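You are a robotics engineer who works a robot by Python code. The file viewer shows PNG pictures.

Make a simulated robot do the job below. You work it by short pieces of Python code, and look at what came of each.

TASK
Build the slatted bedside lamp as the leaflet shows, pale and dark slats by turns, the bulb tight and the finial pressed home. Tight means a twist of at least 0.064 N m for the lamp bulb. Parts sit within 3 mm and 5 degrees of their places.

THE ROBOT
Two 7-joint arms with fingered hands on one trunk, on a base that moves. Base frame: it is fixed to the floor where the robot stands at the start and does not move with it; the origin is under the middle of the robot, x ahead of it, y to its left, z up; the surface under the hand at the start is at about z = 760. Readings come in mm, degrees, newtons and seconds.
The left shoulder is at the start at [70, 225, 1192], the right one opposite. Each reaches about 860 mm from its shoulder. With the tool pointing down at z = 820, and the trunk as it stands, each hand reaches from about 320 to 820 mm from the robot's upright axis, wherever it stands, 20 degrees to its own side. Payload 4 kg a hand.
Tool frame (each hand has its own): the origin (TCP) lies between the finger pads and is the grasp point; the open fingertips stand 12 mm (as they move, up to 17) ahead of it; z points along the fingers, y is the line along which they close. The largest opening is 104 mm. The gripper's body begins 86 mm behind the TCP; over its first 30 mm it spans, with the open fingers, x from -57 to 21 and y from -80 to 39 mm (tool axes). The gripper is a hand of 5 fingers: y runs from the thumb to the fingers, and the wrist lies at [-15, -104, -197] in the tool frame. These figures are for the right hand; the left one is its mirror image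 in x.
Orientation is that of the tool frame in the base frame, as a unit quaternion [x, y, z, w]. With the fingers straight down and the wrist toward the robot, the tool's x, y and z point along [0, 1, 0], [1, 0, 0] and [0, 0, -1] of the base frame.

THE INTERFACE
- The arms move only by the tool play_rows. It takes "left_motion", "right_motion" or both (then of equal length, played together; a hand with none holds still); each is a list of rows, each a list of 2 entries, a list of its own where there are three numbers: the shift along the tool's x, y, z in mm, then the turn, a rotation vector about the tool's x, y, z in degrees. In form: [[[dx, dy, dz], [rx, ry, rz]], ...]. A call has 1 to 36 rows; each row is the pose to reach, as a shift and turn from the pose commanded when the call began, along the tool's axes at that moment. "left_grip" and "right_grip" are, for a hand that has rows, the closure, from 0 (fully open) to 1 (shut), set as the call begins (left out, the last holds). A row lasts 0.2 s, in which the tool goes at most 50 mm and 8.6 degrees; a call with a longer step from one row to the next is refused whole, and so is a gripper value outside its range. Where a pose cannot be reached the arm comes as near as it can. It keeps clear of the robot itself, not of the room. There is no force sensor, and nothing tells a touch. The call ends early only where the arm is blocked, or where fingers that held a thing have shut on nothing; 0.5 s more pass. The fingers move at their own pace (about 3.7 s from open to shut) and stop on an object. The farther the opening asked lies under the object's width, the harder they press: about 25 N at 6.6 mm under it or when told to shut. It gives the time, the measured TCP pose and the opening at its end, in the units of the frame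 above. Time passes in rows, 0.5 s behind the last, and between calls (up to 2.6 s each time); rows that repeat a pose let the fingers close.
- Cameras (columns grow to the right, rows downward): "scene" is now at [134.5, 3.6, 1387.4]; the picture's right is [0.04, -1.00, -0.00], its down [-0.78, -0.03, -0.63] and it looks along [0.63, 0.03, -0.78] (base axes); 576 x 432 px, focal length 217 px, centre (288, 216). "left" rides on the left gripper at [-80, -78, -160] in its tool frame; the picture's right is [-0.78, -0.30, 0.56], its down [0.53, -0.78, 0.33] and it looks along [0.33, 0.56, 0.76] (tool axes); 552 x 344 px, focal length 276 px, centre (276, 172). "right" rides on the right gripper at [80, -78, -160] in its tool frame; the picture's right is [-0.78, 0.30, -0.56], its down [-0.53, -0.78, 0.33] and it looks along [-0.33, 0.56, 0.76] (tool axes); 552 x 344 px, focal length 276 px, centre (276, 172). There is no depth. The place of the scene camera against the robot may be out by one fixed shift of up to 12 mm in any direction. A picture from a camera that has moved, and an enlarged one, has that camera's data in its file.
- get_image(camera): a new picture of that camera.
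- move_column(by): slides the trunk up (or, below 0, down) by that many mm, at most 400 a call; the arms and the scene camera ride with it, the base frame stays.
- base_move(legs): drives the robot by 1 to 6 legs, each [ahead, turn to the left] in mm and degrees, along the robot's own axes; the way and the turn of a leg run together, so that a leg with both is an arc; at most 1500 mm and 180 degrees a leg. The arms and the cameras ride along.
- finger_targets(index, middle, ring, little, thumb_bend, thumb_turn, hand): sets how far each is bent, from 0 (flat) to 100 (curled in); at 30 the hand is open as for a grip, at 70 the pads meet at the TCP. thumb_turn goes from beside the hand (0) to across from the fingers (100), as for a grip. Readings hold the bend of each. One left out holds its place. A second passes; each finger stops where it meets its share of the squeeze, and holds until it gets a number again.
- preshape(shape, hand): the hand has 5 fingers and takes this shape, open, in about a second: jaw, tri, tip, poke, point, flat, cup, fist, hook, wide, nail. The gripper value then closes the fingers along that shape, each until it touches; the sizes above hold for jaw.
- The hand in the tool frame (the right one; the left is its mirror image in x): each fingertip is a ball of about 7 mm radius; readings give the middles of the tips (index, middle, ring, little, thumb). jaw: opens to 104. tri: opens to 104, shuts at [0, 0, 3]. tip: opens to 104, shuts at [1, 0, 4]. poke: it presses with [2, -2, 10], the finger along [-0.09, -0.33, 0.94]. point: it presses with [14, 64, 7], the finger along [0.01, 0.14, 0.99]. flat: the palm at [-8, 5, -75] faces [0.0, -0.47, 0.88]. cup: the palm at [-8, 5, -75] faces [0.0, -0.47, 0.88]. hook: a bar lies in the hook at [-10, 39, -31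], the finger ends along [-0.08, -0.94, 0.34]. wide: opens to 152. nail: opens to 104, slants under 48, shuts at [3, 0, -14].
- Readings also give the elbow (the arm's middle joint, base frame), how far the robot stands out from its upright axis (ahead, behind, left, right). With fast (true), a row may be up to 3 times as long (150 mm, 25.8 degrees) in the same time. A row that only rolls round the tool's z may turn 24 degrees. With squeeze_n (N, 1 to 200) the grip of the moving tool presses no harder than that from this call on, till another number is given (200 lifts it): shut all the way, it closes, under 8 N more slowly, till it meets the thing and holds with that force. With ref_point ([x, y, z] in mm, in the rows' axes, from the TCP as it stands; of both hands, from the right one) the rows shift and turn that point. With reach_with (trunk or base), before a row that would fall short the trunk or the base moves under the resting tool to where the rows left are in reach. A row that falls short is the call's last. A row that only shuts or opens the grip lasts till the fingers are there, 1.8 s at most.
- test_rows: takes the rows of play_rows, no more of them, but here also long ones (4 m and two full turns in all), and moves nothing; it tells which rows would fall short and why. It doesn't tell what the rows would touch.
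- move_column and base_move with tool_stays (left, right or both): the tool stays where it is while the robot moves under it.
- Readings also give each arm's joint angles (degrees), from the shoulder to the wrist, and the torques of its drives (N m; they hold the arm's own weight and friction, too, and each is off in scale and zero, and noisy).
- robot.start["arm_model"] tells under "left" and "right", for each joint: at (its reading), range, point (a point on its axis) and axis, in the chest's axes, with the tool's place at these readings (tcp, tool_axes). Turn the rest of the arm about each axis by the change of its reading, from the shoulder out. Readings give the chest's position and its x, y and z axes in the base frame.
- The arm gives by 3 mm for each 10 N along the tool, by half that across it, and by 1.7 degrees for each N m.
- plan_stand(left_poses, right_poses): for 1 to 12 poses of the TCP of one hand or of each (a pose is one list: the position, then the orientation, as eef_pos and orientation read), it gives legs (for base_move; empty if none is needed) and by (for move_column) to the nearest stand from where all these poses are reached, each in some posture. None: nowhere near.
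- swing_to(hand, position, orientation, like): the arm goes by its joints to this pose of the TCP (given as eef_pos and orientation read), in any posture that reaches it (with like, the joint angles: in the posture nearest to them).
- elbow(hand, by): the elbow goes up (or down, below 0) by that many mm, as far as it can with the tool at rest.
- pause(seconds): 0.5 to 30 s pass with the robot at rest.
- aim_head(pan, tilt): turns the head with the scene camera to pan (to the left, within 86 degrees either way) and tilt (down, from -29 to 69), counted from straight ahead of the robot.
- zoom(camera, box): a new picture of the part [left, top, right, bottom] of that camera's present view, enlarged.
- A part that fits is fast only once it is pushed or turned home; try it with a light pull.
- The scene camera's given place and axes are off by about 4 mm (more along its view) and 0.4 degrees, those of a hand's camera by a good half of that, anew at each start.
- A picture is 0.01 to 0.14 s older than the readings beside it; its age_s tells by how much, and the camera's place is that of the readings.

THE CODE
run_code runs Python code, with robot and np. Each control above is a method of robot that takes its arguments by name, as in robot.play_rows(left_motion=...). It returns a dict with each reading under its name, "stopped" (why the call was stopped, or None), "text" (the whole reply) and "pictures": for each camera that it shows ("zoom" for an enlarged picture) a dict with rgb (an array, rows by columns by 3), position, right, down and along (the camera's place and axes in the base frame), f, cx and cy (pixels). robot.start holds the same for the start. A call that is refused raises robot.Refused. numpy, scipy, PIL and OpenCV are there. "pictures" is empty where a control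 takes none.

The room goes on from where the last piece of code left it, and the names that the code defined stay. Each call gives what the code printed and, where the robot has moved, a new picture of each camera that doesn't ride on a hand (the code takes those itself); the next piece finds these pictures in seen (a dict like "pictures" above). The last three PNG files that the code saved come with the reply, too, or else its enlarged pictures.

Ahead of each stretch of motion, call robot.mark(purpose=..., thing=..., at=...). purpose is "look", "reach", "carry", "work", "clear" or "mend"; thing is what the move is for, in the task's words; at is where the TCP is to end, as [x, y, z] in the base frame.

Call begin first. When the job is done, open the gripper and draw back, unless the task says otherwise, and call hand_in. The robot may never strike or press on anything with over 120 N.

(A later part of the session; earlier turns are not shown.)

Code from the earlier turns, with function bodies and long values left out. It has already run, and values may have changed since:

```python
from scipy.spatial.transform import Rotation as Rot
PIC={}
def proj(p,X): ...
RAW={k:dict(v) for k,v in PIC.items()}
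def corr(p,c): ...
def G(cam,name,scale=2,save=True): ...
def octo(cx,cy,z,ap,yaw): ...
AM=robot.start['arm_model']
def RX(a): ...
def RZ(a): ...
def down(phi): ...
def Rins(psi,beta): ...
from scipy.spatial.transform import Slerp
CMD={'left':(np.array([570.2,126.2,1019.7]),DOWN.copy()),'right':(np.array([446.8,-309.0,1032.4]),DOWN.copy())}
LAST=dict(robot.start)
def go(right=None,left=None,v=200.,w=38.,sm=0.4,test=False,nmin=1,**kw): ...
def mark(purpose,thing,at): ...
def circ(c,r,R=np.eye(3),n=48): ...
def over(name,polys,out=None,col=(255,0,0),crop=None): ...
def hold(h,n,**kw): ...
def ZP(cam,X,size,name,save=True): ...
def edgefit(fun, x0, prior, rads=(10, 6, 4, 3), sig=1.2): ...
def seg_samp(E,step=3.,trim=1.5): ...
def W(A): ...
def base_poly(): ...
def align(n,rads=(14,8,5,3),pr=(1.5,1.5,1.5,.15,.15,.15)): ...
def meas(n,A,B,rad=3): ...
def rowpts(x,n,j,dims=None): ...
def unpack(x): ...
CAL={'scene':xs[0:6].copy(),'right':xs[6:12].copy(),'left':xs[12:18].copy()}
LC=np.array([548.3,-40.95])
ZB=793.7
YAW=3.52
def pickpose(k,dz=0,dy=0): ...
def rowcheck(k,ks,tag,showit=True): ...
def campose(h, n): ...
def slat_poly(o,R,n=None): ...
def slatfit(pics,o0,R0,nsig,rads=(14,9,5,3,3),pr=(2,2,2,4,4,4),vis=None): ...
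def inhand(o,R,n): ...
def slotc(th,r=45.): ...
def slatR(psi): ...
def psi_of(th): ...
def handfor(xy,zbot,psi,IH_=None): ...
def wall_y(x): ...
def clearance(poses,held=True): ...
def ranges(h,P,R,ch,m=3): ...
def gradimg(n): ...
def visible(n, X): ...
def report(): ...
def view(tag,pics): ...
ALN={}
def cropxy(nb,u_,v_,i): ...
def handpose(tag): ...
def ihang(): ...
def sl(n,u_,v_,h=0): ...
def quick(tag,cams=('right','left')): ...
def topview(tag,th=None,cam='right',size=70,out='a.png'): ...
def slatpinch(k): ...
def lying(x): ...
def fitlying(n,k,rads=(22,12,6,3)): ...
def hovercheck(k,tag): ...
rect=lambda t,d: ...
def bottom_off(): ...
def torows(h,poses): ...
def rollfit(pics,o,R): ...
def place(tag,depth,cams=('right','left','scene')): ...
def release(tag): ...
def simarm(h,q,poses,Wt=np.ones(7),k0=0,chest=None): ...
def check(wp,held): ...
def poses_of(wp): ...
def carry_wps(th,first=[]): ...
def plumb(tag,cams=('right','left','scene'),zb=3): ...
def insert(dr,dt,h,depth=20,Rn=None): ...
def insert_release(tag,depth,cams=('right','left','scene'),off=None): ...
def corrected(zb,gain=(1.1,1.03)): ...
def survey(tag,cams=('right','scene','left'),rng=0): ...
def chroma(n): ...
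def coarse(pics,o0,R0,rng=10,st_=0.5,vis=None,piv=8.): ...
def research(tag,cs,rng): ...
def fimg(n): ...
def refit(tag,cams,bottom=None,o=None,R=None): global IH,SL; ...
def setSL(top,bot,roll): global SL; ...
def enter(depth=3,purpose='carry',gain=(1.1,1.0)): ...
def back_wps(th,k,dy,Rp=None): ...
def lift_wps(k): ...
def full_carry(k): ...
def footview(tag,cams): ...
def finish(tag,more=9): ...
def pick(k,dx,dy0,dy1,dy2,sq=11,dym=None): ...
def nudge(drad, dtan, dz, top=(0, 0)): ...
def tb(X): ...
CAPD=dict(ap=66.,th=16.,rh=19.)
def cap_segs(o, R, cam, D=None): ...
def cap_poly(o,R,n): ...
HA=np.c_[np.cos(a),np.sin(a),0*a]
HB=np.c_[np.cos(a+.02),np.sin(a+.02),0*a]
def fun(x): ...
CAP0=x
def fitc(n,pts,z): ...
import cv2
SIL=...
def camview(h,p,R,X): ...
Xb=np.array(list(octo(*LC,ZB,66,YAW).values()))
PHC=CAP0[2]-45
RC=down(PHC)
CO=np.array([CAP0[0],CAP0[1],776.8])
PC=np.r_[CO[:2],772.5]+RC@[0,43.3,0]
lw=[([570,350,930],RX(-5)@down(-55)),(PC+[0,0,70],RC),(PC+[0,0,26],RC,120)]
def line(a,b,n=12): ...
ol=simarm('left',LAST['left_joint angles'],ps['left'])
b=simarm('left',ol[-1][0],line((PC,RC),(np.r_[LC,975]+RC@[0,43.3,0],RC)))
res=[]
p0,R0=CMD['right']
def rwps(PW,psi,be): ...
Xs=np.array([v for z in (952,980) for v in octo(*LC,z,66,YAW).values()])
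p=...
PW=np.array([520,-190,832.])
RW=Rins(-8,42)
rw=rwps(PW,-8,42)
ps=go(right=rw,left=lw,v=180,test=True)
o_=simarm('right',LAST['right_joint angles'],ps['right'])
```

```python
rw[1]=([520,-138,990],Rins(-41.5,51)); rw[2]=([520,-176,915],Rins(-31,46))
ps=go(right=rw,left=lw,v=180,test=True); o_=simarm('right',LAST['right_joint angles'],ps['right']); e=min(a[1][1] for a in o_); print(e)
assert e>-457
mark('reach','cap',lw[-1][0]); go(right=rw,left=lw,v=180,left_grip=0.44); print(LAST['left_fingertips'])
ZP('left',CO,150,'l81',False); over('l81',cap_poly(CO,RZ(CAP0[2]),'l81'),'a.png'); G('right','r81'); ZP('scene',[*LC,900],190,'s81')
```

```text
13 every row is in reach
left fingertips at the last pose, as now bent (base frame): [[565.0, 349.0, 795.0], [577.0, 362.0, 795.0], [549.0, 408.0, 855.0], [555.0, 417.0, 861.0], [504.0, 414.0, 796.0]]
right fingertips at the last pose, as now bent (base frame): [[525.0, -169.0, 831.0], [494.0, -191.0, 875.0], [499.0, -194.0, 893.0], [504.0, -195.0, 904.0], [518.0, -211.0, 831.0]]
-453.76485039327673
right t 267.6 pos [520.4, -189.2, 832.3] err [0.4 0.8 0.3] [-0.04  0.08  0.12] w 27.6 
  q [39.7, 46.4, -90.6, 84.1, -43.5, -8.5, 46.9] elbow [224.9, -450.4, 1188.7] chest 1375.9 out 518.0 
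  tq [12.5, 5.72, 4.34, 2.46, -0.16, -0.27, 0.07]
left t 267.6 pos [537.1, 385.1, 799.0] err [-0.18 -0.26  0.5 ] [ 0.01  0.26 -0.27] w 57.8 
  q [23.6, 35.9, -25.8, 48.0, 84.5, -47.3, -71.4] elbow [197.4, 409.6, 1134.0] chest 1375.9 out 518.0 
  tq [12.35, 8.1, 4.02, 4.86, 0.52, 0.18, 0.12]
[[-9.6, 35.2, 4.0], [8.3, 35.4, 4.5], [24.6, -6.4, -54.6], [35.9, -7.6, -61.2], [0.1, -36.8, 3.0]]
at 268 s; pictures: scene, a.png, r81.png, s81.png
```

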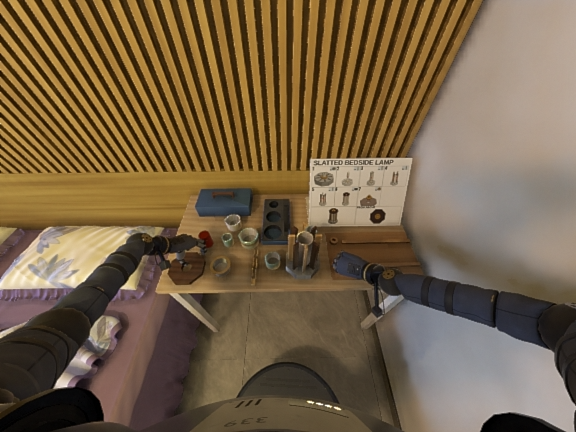

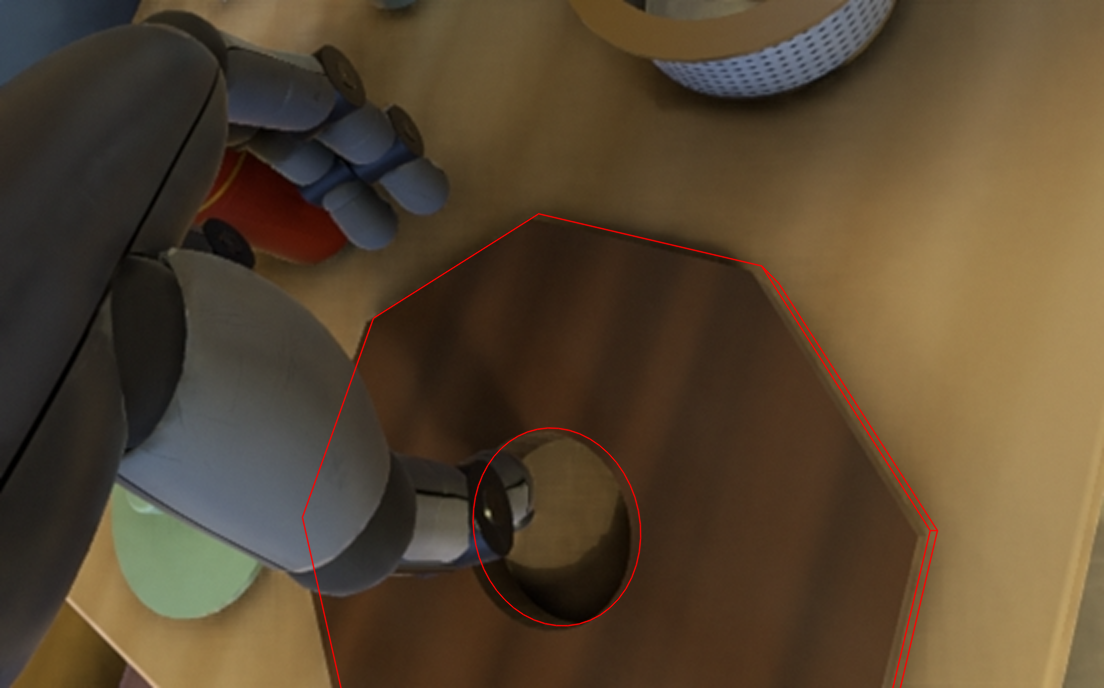

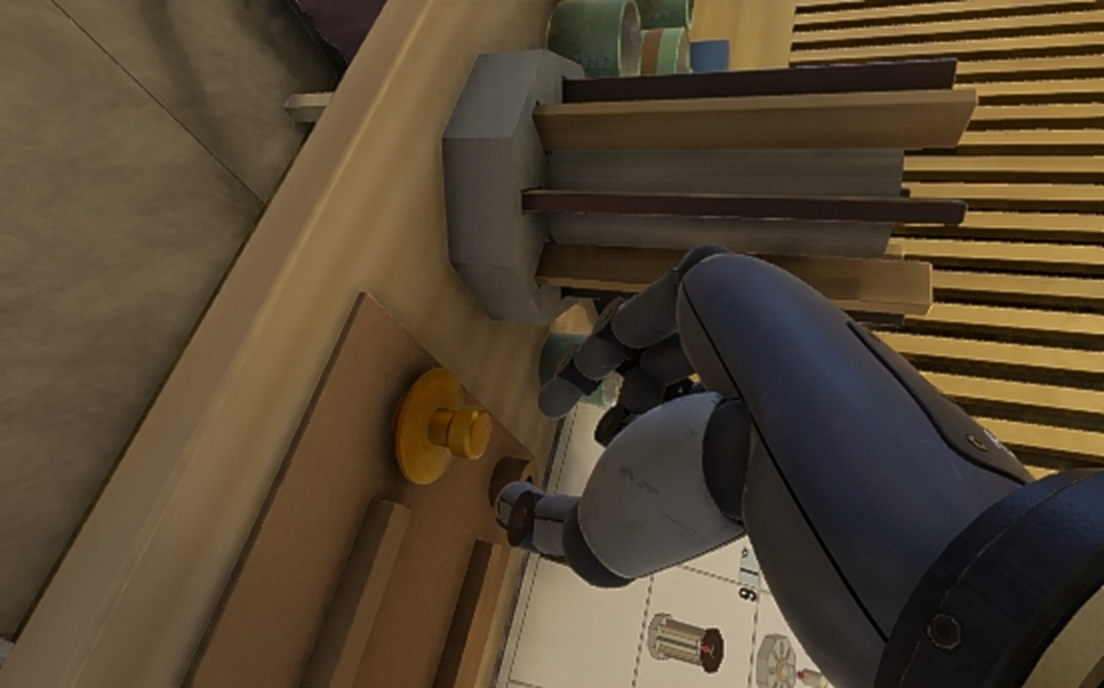

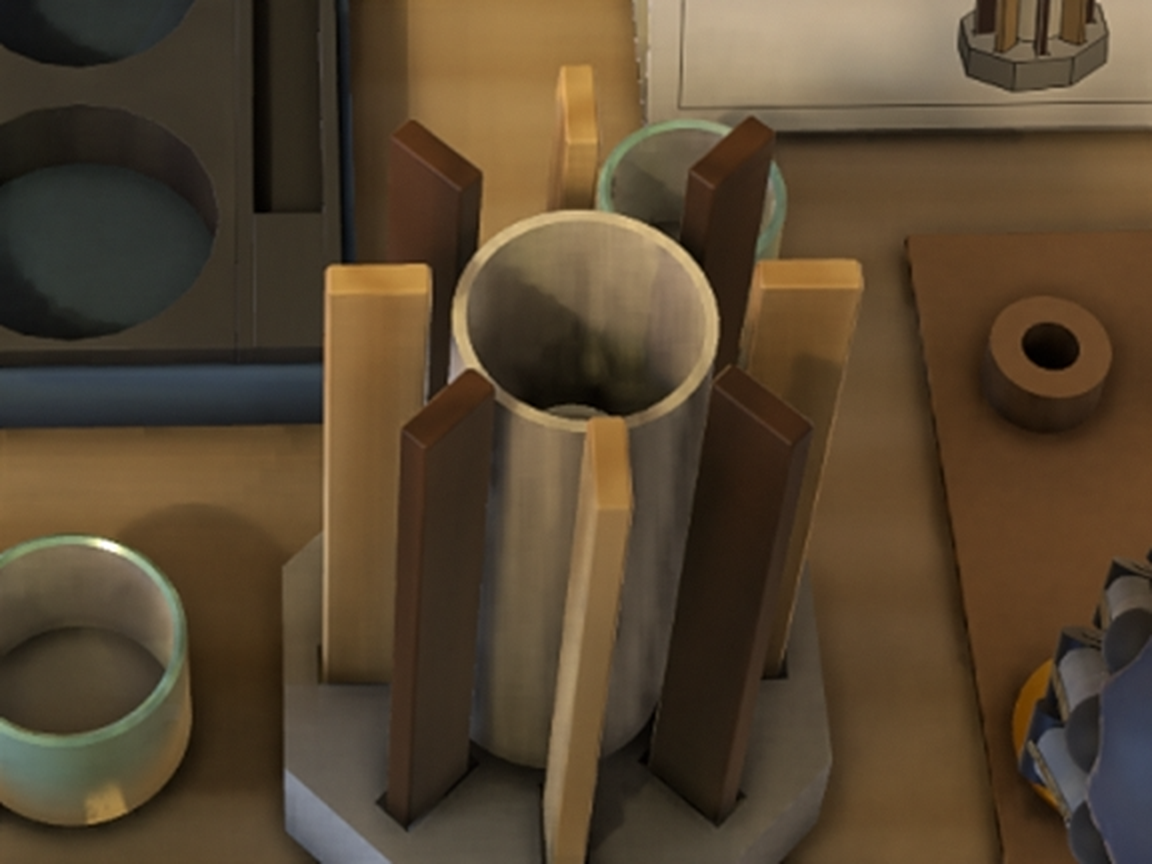

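```python
def alignto(c,tag,names):
    nb=c[0]+tag+'b'; ZP(c,[*LC,ZB+5],135,nb,False); x_,q=align(nb,rads=(20,12,6,3)); print(nb,x_,[int(a) for a in q])
    if q[0]>=60: ALN[c]=x_
    for n in names: PIC[n]=corr(corr(RAW[n],CAL[c]),ALN[c])
ZP('scene',[*LC,960],120,'s82',False); alignto('scene','82',['s82'])
ZP('right',[*LC,950],125,'r82',False); alignto('right','82',['r82'])
RECT=np.array([[-11,-4,0],[11,-4,0],[11,4,0],[-11,4,0],[-11,-4,0.]])
def toprect(t,d=(0,0,0)): return np.r_[slotc(t),961.0]+(RECT+d)@RZ(t+YAW).T
over('s82',[toprect(t) for t in range(0,360,45)]+[circ(np.r_[LC,945.5],29,np.eye(3))],'a.png'); over('r82',[toprect(t) for t in (135,180,225,270,315)],'b.png')
def capfit(pics,o,R,pr=(3,3,3,3,3,3),rads=(16,10,6,3),mask=None):
    S={}
    for n in pics:
        A,B=seg_samp(cap_segs(o,R,PIC[n]['position']),2)
        if ((PIC[n]['position']-o)@R)[2]>0: A=np.r_[A,HA*CAPD['rh']]; B=np.r_[B,HB*CAPD['rh']]
        uv=proj(n,o+A@R.T); H_,W_=np.asarray(PIC[n]['rgb']).shape[:2]; ok=(uv[:,0]>20)&(uv[:,0]<2*W_-20)&(uv[:,1]>20)&(uv[:,1]<2*H_-20)
        if mask: ok&=mask(n,o+A@R.T)
        S[n]=(A[ok],B[ok])
    def pose(x): return o+x[:3],Rot.from_rotvec(x[3:],degrees=True).as_matrix()@R
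    def fun(x):
        o_,R_=pose(x); return {n:(proj(n,o_+A@R_.T),proj(n,o_+B@R_.T)) for n,(A,B) in S.items()}
    x,sd,q=edgefit(fun,np.zeros(6),lambda x:x/np.array(pr),rads); print('capfit',x,sd,[int(a) for a in q]); return pose(x)
o,R=capfit(['l81'],CO,RZ(CAP0[2]),pr=(3,3,1,.1,.1,3)); p,Rh=campose('left','l81'); print(o,(o-p)@Rh,Rot.from_matrix(R).as_rotvec(degrees=True)); over('l81',cap_poly(o,R,'l81'),'c.png')
```

```text
s82b [-0.77  0.53  0.68  0.01  0.03 -0.02] [140, 149]
r82b [ 0.41 -0.85 -0.09  0.03 -0.12  0.03] [84, 87]
capfit [ 1.34  1.74  0.56 -0.03  0.07 -0.01] [0.04 0.03 0.1  0.08 0.08 0.06] [204, 212]
[505.97 415.54 777.36] [  2.44 -43.46  21.66] [-0.03  0.07  3.93]
at 268 s; pictures: a.png, b.png, c.png
```

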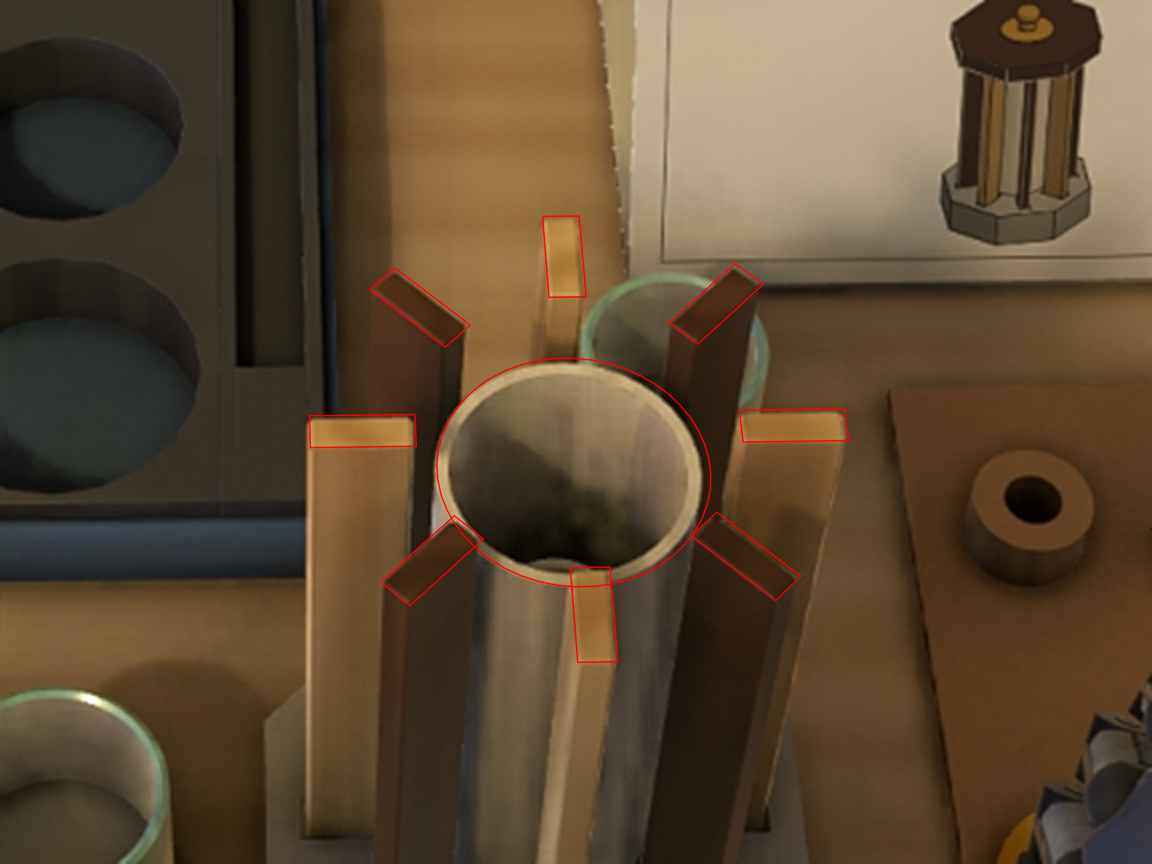

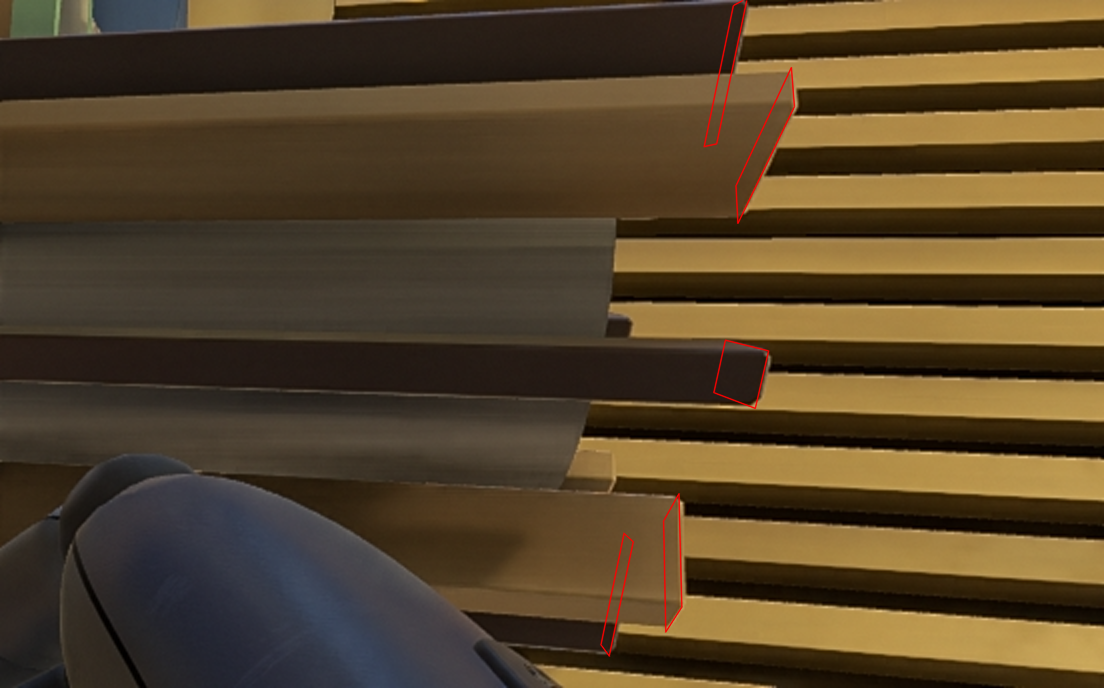

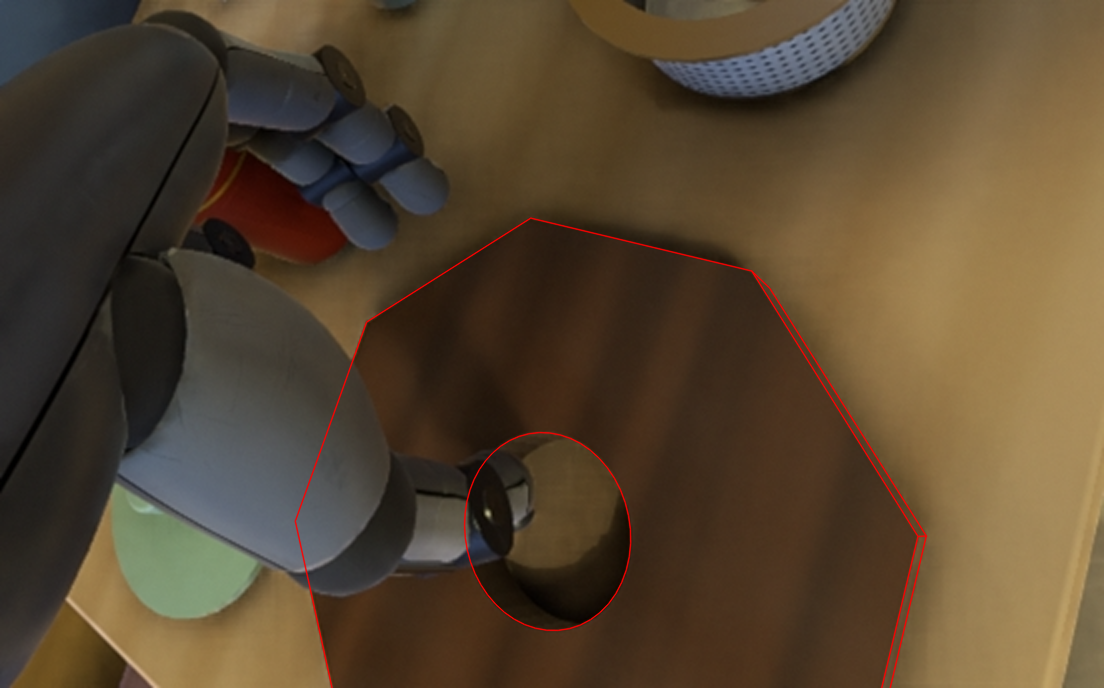

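```python
NAME='cap'; p,Rh=CMD['left']; P=p+Rh@[2.6,0.2,25.3]; mark('reach','cap',P)
go(left=[(p+Rh@[2.6,0.2,10],None,60),(P,None,45)],sm=0.2,quiet=True)
hold('left',3,left_grip=1.0,squeeze_n=20); print(LAST['left_fingertips'])
ZP('left',CO,150,'l83',False); o,R=capfit(['l83'],o,R,pr=(3,3,1,1,1,3)); p,Rh=campose('left','l83'); print(o,(o-p)@Rh,Rot.from_matrix(R).as_rotvec(degrees=True)); over('l83',cap_poly(o,R,'l83'),'c.png')
IC=(Rh.T@(o-p),Rh.T@R)
```

```text
left t 270.6 pos [539.2, 387.1, 774.2] err [ 0.06 -0.09  1.  ] [ 0.01  0.26 -0.27] w 38.4 
  q [27.2, 31.5, -24.6, 36.7, 86.5, -46.9, -80.5] elbow [216.2, 392.2, 1132.9] chest 1375.9 out 518.0 
  tq [12.62, 7.5, 3.53, 5.02, 0.66, 0.14, 0.08]
[[-10.2, 25.8, 3.4], [8.2, 25.9, 3.6], [25.0, -7.0, -62.9], [35.7, -7.1, -67.8], [-0.3, -29.4, 3.8]]
capfit [ 0.62 -1.37 -0.21 -0.03  0.14 -0.49] [0.04 0.04 0.11 0.12 0.12 0.05] [197, 207]
[506.59 414.17 777.15] [ -1.18 -42.37  -2.84] [-0.05  0.21  3.44]
at 271 s; pictures: scene, c.png
```

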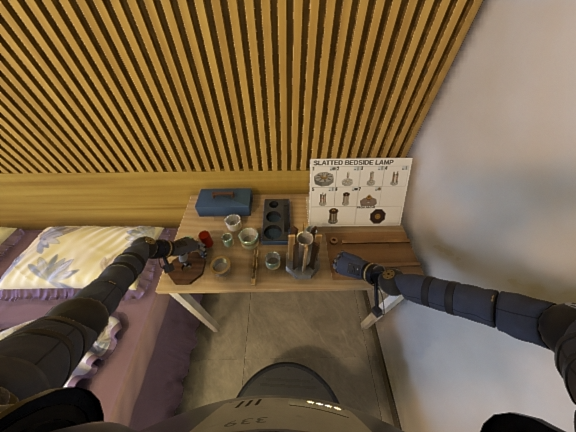

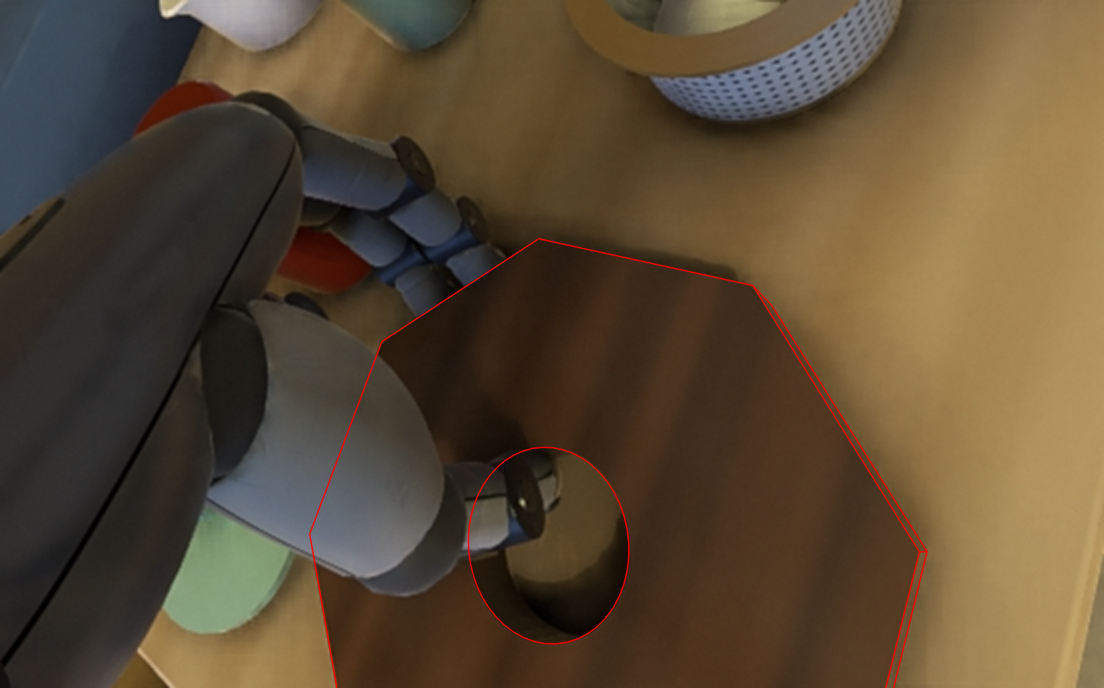

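```python
def handcap(o,R): Rh=R@IC[1].T; return np.array(o)-Rh@IC[0],Rh
p,Rh=CMD['left']; RT=RZ(YAW)
wp=[(p+[0,0,20],None,70),(p+[-4,0,110],None),handcap([510,270,1005],RT),handcap([535,70,1022],RT),handcap([*(LC+[0,4]),1012],RT),(*handcap([*LC,987.5],RT),70)]
go(left=wp,v=220,test=True)
mark('carry','cap',wp[-1][0]); go(left=wp,v=220); print(LAST['left_fingertips'])
def capsurvey(tag,cams=('left','scene','right'),rads=(16,10,6,3),o=None,R=None):
    global IC,CP
    p,Rh=CMD['left']; c=p+Rh@IC[0] if o is None else o
    for cam in cams:
        ZP(cam,c+[0,0,-12],150,cam[0]+tag,False)
        if cam!='left': alignto(cam,tag,[cam[0]+tag])
    if 'left' in cams:
        p,Rh=campose('left','l'+tag)
        if o is None: o,R=p+Rh@IC[0],Rh@IC[1]
        o,R=capfit(['l'+tag],o,R,rads=rads); IC=(Rh.T@(o-p),Rh.T@R); print(' left:',o-[*LC,0],Rot.from_matrix(R@RT.T).as_rotvec(degrees=True),'in hand',IC[0])
        over('l'+tag,cap_poly(o,R,'l'+tag),'a.png')
    pics=[cam[0]+tag for cam in cams if cam!='left']; o,R=capfit(pics,o,R,rads=rads); CP=(o,R); print(' others:',o-[*LC,0],Rot.from_matrix(R@RT.T).as_rotvec(degrees=True))
    for n,f in zip(pics,'bc'): over(n,cap_poly(o,R,n),f+'.png')
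capsurvey('84')
```

```text
19 every row is in reach
left fingertips at the last pose, as now bent (base frame): [[596.0, -93.0, 981.0], [607.0, -80.0, 981.0], [593.0, -46.0, 1048.0], [600.0, -37.0, 1053.0], [560.0, -50.0, 982.0]]
left t 274.8 pos [581.6, -69.3, 984.9] err [ 0.64 -1.33  0.26] [-0.08  0.1  -0.13] w 37.1 
  q [42.1, 4.3, -50.9, 75.9, 29.9, -64.1, 7.5] elbow [301.7, 231.3, 1142.0] chest 1376.2 out 518.0 
  tq [15.7, -4.05, 4.73, 6.76, -0.03, 0.89, 0.06]
[[-10.2, 25.8, 3.4], [8.2, 25.9, 3.6], [24.7, -4.5, -65.6], [37.1, -6.6, -70.5], [-0.3, -29.4, 3.8]]
s84b [-0.3   0.24  0.45 -0.   -0.02 -0.08] [120, 124]
r84b [ 0.04 -0.89  0.82  0.04 -0.09  0.05] [76, 79]
capfit [ 0.78  2.05  0.93  0.41 -1.11  0.07] [0.04 0.04 0.11 0.12 0.12 0.05] [184, 192]
 left: [  1.4    0.68 988.73] [ 0.36 -0.99  0.14] in hand [  0.88 -43.13  -3.77]
capfit [-1.52  0.12 -2.21 -0.11 -0.41 -0.01] [0.03 0.02 0.02 0.03 0.02 0.04] [496, 555]
 others: [ -0.12   0.8  986.52] [ 0.26 -1.4   0.14]
at 275 s; pictures: scene, a.png, b.png, c.png
```

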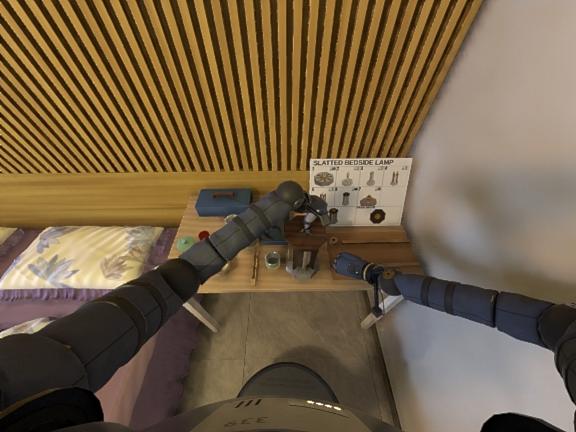

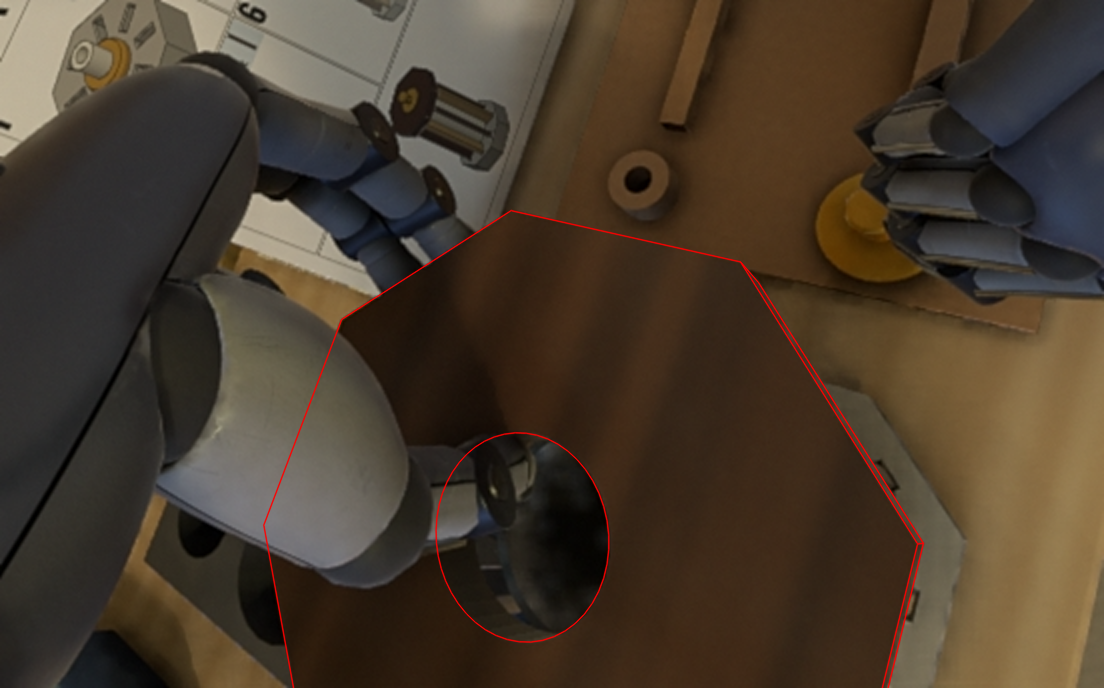

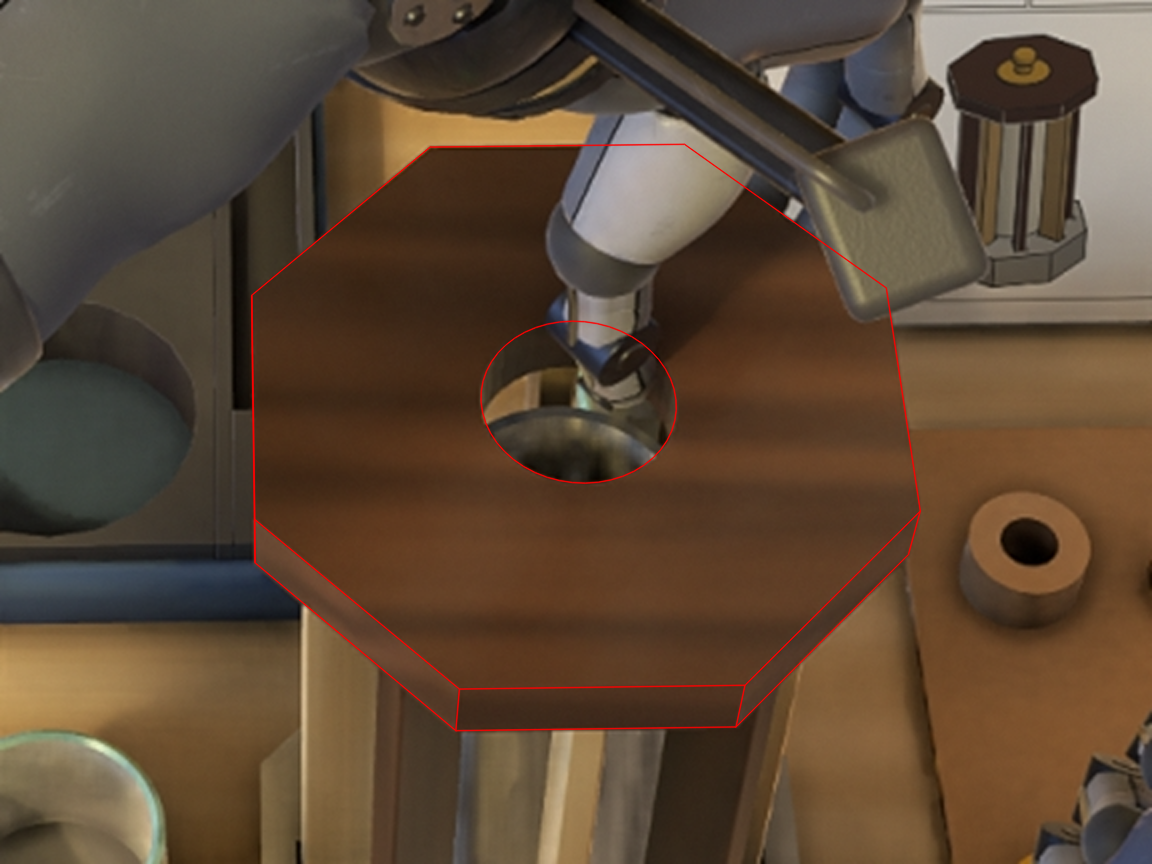

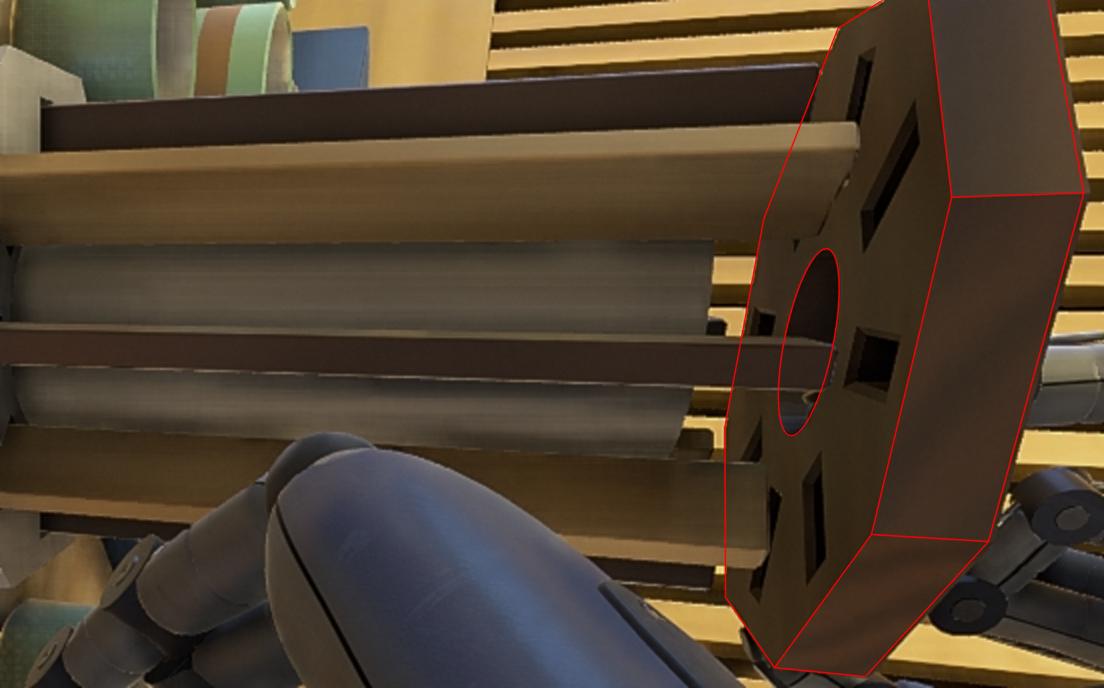

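```python
def capto(z,d=(0,0)):
    o,R=CP; p,Rh=CMD['left']; D=RT@R.T; return np.r_[LC+d,z]+D@(p-o),D@Rh
wp=[(*capto(980.5,(0,-0.3)),25),(*capto(974,(0,-0.3)),18)]
mark('carry','cap',wp[-1][0]); go(left=wp,w=10,sm=0.2); print(LAST['left_fingertips']); capsurvey('85')
```

```text
left t 276.2 pos [581.9, -71.2, 972.9] err [ 0.94 -2.04  1.45] [ 0.12 -0.06 -0.1 ] w 37.1 
  q [41.8, 3.5, -50.9, 73.4, 30.6, -63.0, 6.7] elbow [300.1, 229.4, 1139.4] chest 1376.2 out 518.0 
  tq [15.6, -3.53, 4.68, 6.63, 0.05, 0.9, 0.09]
[[-10.2, 25.8, 3.4], [8.2, 25.9, 3.6], [24.7, -4.5, -65.6], [37.1, -6.6, -70.5], [-0.3, -29.4, 3.8]]
s85b [-0.41  0.33  0.46  0.   -0.01 -0.09] [119, 121]
r85b [ 0.21 -0.92  0.75  0.04 -0.11  0.03] [76, 81]
capfit [-2.53  0.58 -1.41 -0.03  0.02 -0.02] [0.04 0.04 0.11 0.12 0.13 0.08] [180, 193]
 left: [ -0.65  -0.52 975.89] [ 0.19  0.2  -0.08] in hand [ -0.33 -45.39  -2.31]
capfit [-0.64 -0.71 -0.82 -0.17 -0.24  0.05] [0.03 0.02 0.03 0.04 0.03 0.04] [458, 539]
 others: [ -1.28  -1.22 975.07] [ 0.02 -0.04 -0.03]
at 276 s; pictures: scene, a.png, b.png, c.png
```

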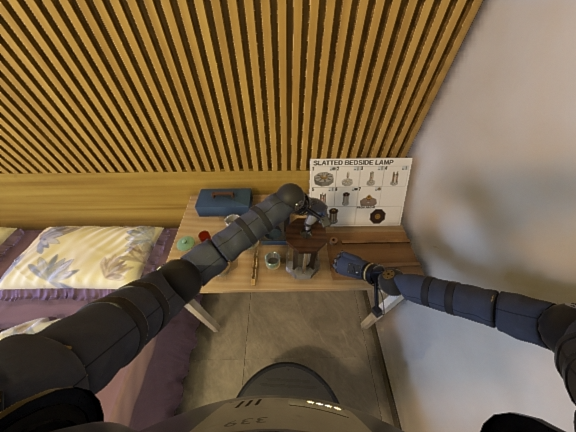

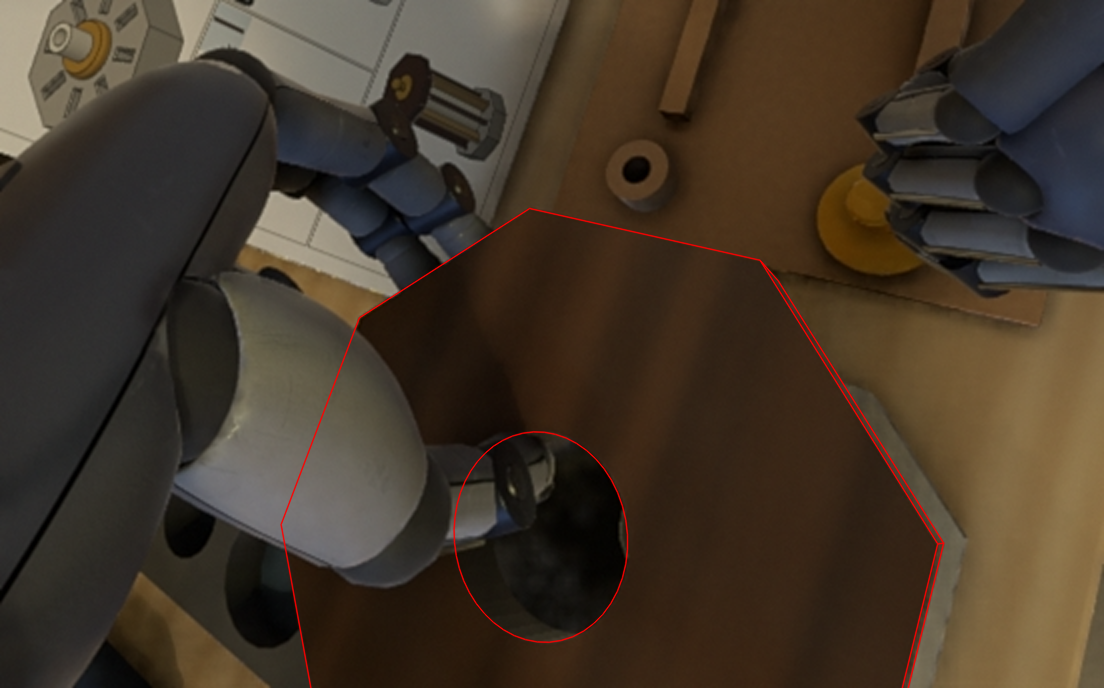

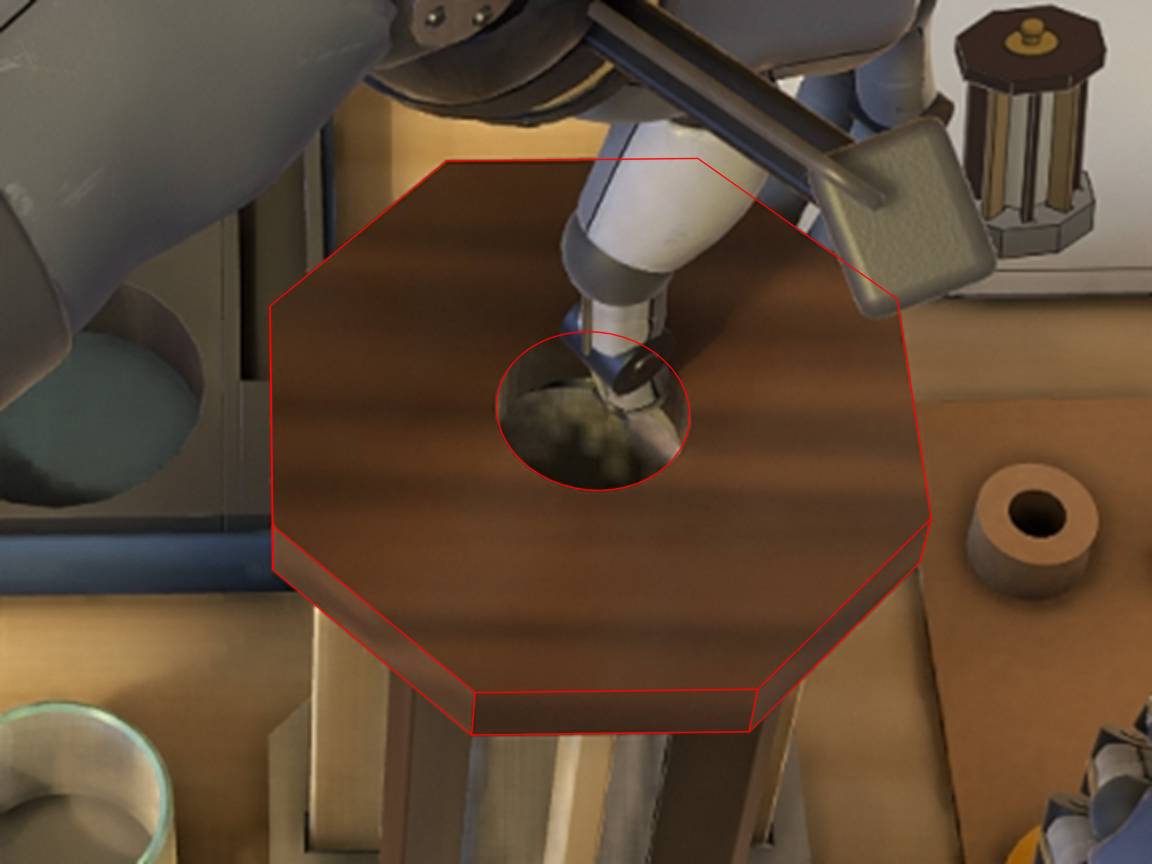

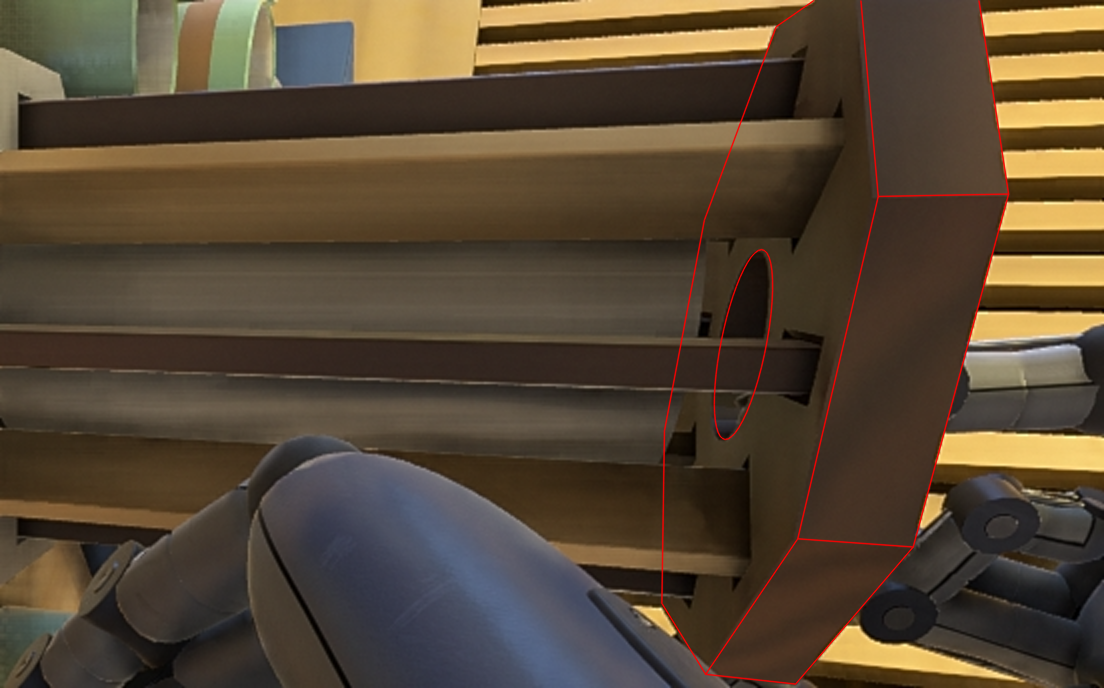

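```python
wp=[(*capto(973.8,(-0.2,0.2)),10),(*capto(966,(-0.2,0.2)),18)]
mark('work','cap',wp[-1][0]); go(left=wp,w=10,sm=0.2); print(LAST['left_fingertips']); capsurvey('86')
```

```text
left t 277.5 pos [583.0, -69.0, 965.1] err [ 0.95 -1.28  2.74] [-0.06 -0.2  -0.02] w 37.3 
  q [41.5, 3.4, -50.9, 72.1, 30.6, -61.6, 6.0] elbow [298.2, 226.9, 1140.0] chest 1377.6 out 517.0 
  tq [14.17, -3.57, 3.51, 4.8, 0.11, 0.39, 0.04]
[[-8.8, 26.5, 4.0], [8.2, 25.9, 3.6], [24.7, -4.5, -65.6], [37.1, -6.6, -70.5], [-1.4, -28.8, 3.0]]
s86b [-0.59  0.71  0.88  0.02  0.02 -0.03] [116, 120]
r86b [ 0.47 -0.75 -0.05  0.06 -0.17 -0.01] [75, 78]
capfit [ 0.   -1.55  1.04 -0.09  0.22  0.87] [0.04 0.04 0.11 0.11 0.12 0.06] [180, 194]
 left: [  0.41   0.09 969.11] [0.06 0.4  0.88] in hand [ -1.51 -44.39  -3.34]
capfit [-1.35 -0.4  -0.44 -0.16 -0.27 -0.09] [0.03 0.02 0.03 0.04 0.03 0.05] [420, 516]
 others: [ -0.94  -0.32 968.67] [-0.1   0.13  0.78]
at 277 s; pictures: scene, a.png, b.png, c.png
```

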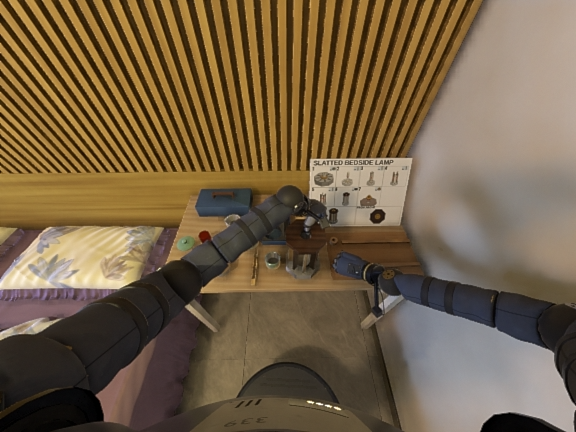

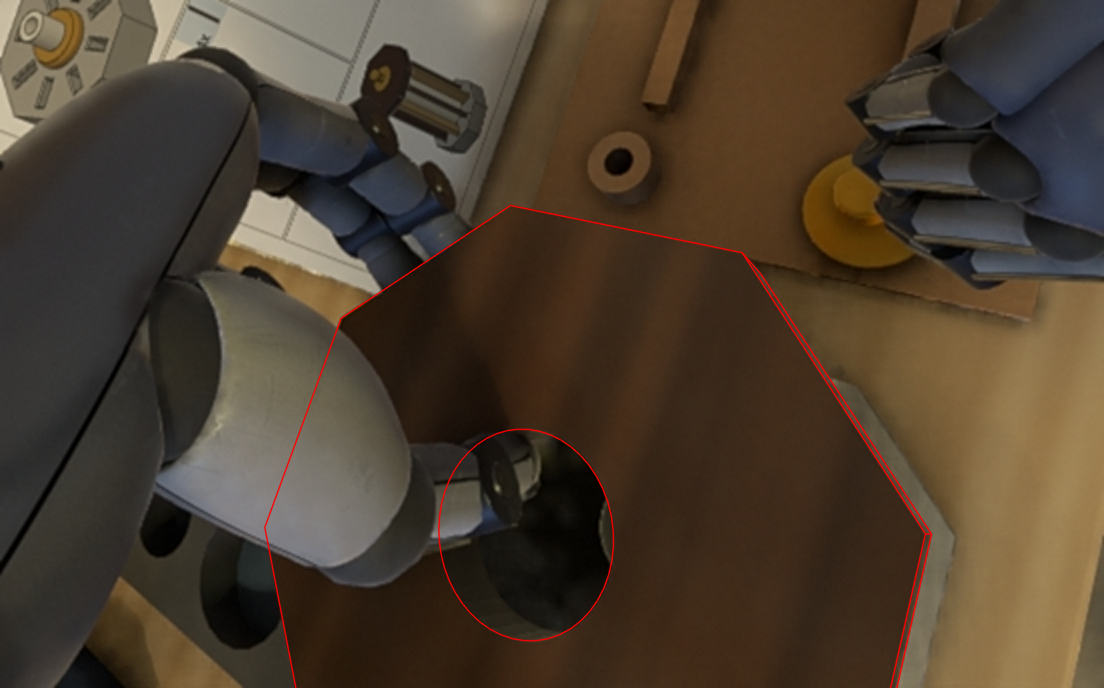

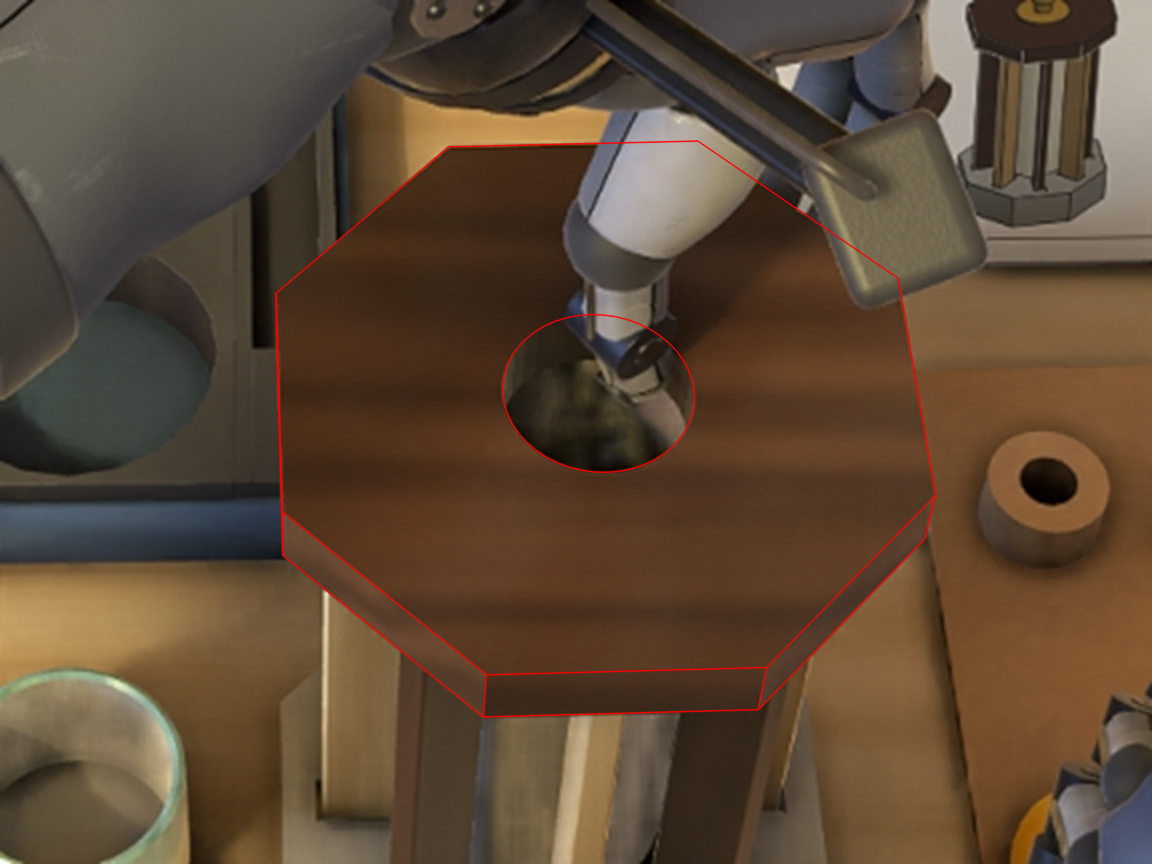

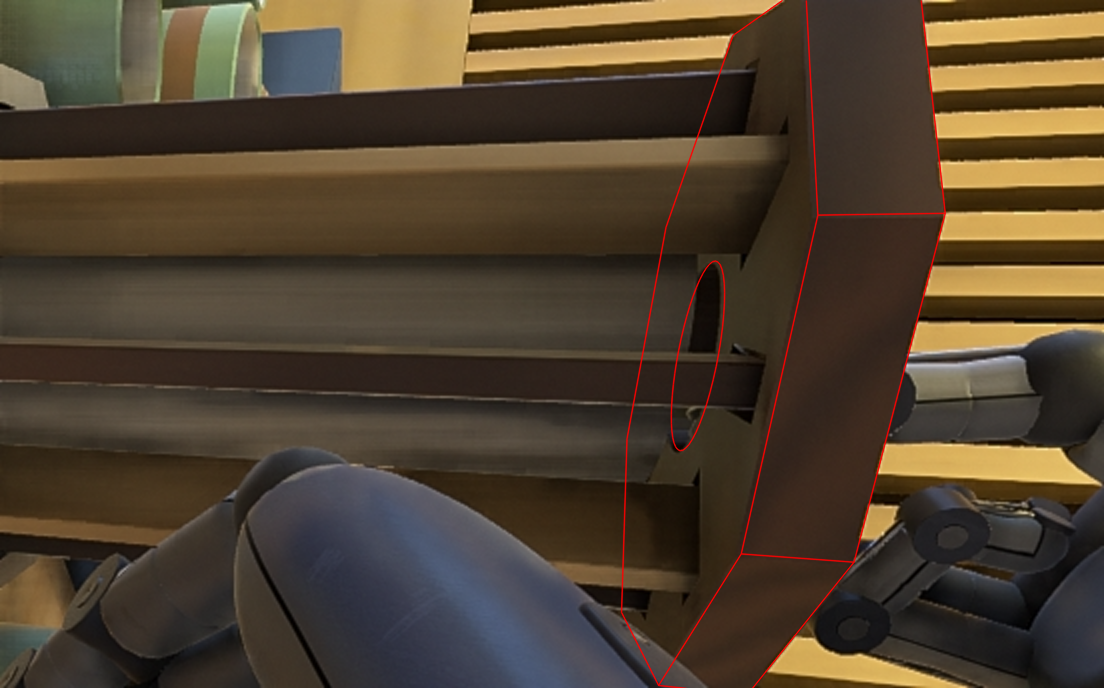

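```python
P=CMD['left'][0]+[0,0,-4]; mark('work','cap',P); go(left=[(P,None)],v=15,sm=0.2); print(LAST['left_fingertips']); capsurvey('87',o=CP[0],R=CP[1])
```

```text
left t 278.3 pos [584.2, -69.3, 964.9] err [ 2.15 -1.58  6.54] [-0.12 -0.35 -0.02] w 38.0 
  q [41.5, 3.3, -50.9, 71.7, 30.6, -61.2, 5.8] elbow [299.1, 229.7, 1135.5] chest 1377.4 out 517.0 
  tq [11.27, -2.71, 2.52, 3.26, -0.01, -0.02, 0.03]
[[-8.8, 26.5, 4.0], [8.9, 26.2, 2.0], [24.7, -4.5, -65.6], [37.1, -6.6, -70.5], [-1.4, -28.8, 3.0]]
s87b [-0.36  0.61  0.69  0.02 -0.   -0.05] [118, 121]
r87b [-0.    0.36  0.86 -0.01 -0.08  0.11] [75, 77]
capfit [1.88 0.12 0.58 0.15 0.37 0.01] [0.04 0.04 0.11 0.12 0.13 0.05] [179, 192]
 left: [  0.94  -0.2  969.25] [0.05 0.5  0.8 ] in hand [ -2.04 -44.88  -3.88]
capfit [-1.27 -0.97 -0.79 -0.06 -0.31  0.08] [0.03 0.02 0.04 0.04 0.03 0.04] [430, 516]
 others: [ -0.34  -1.17 968.46] [-0.01  0.19  0.87]
at 278 s; pictures: scene, a.png, b.png, c.png
```

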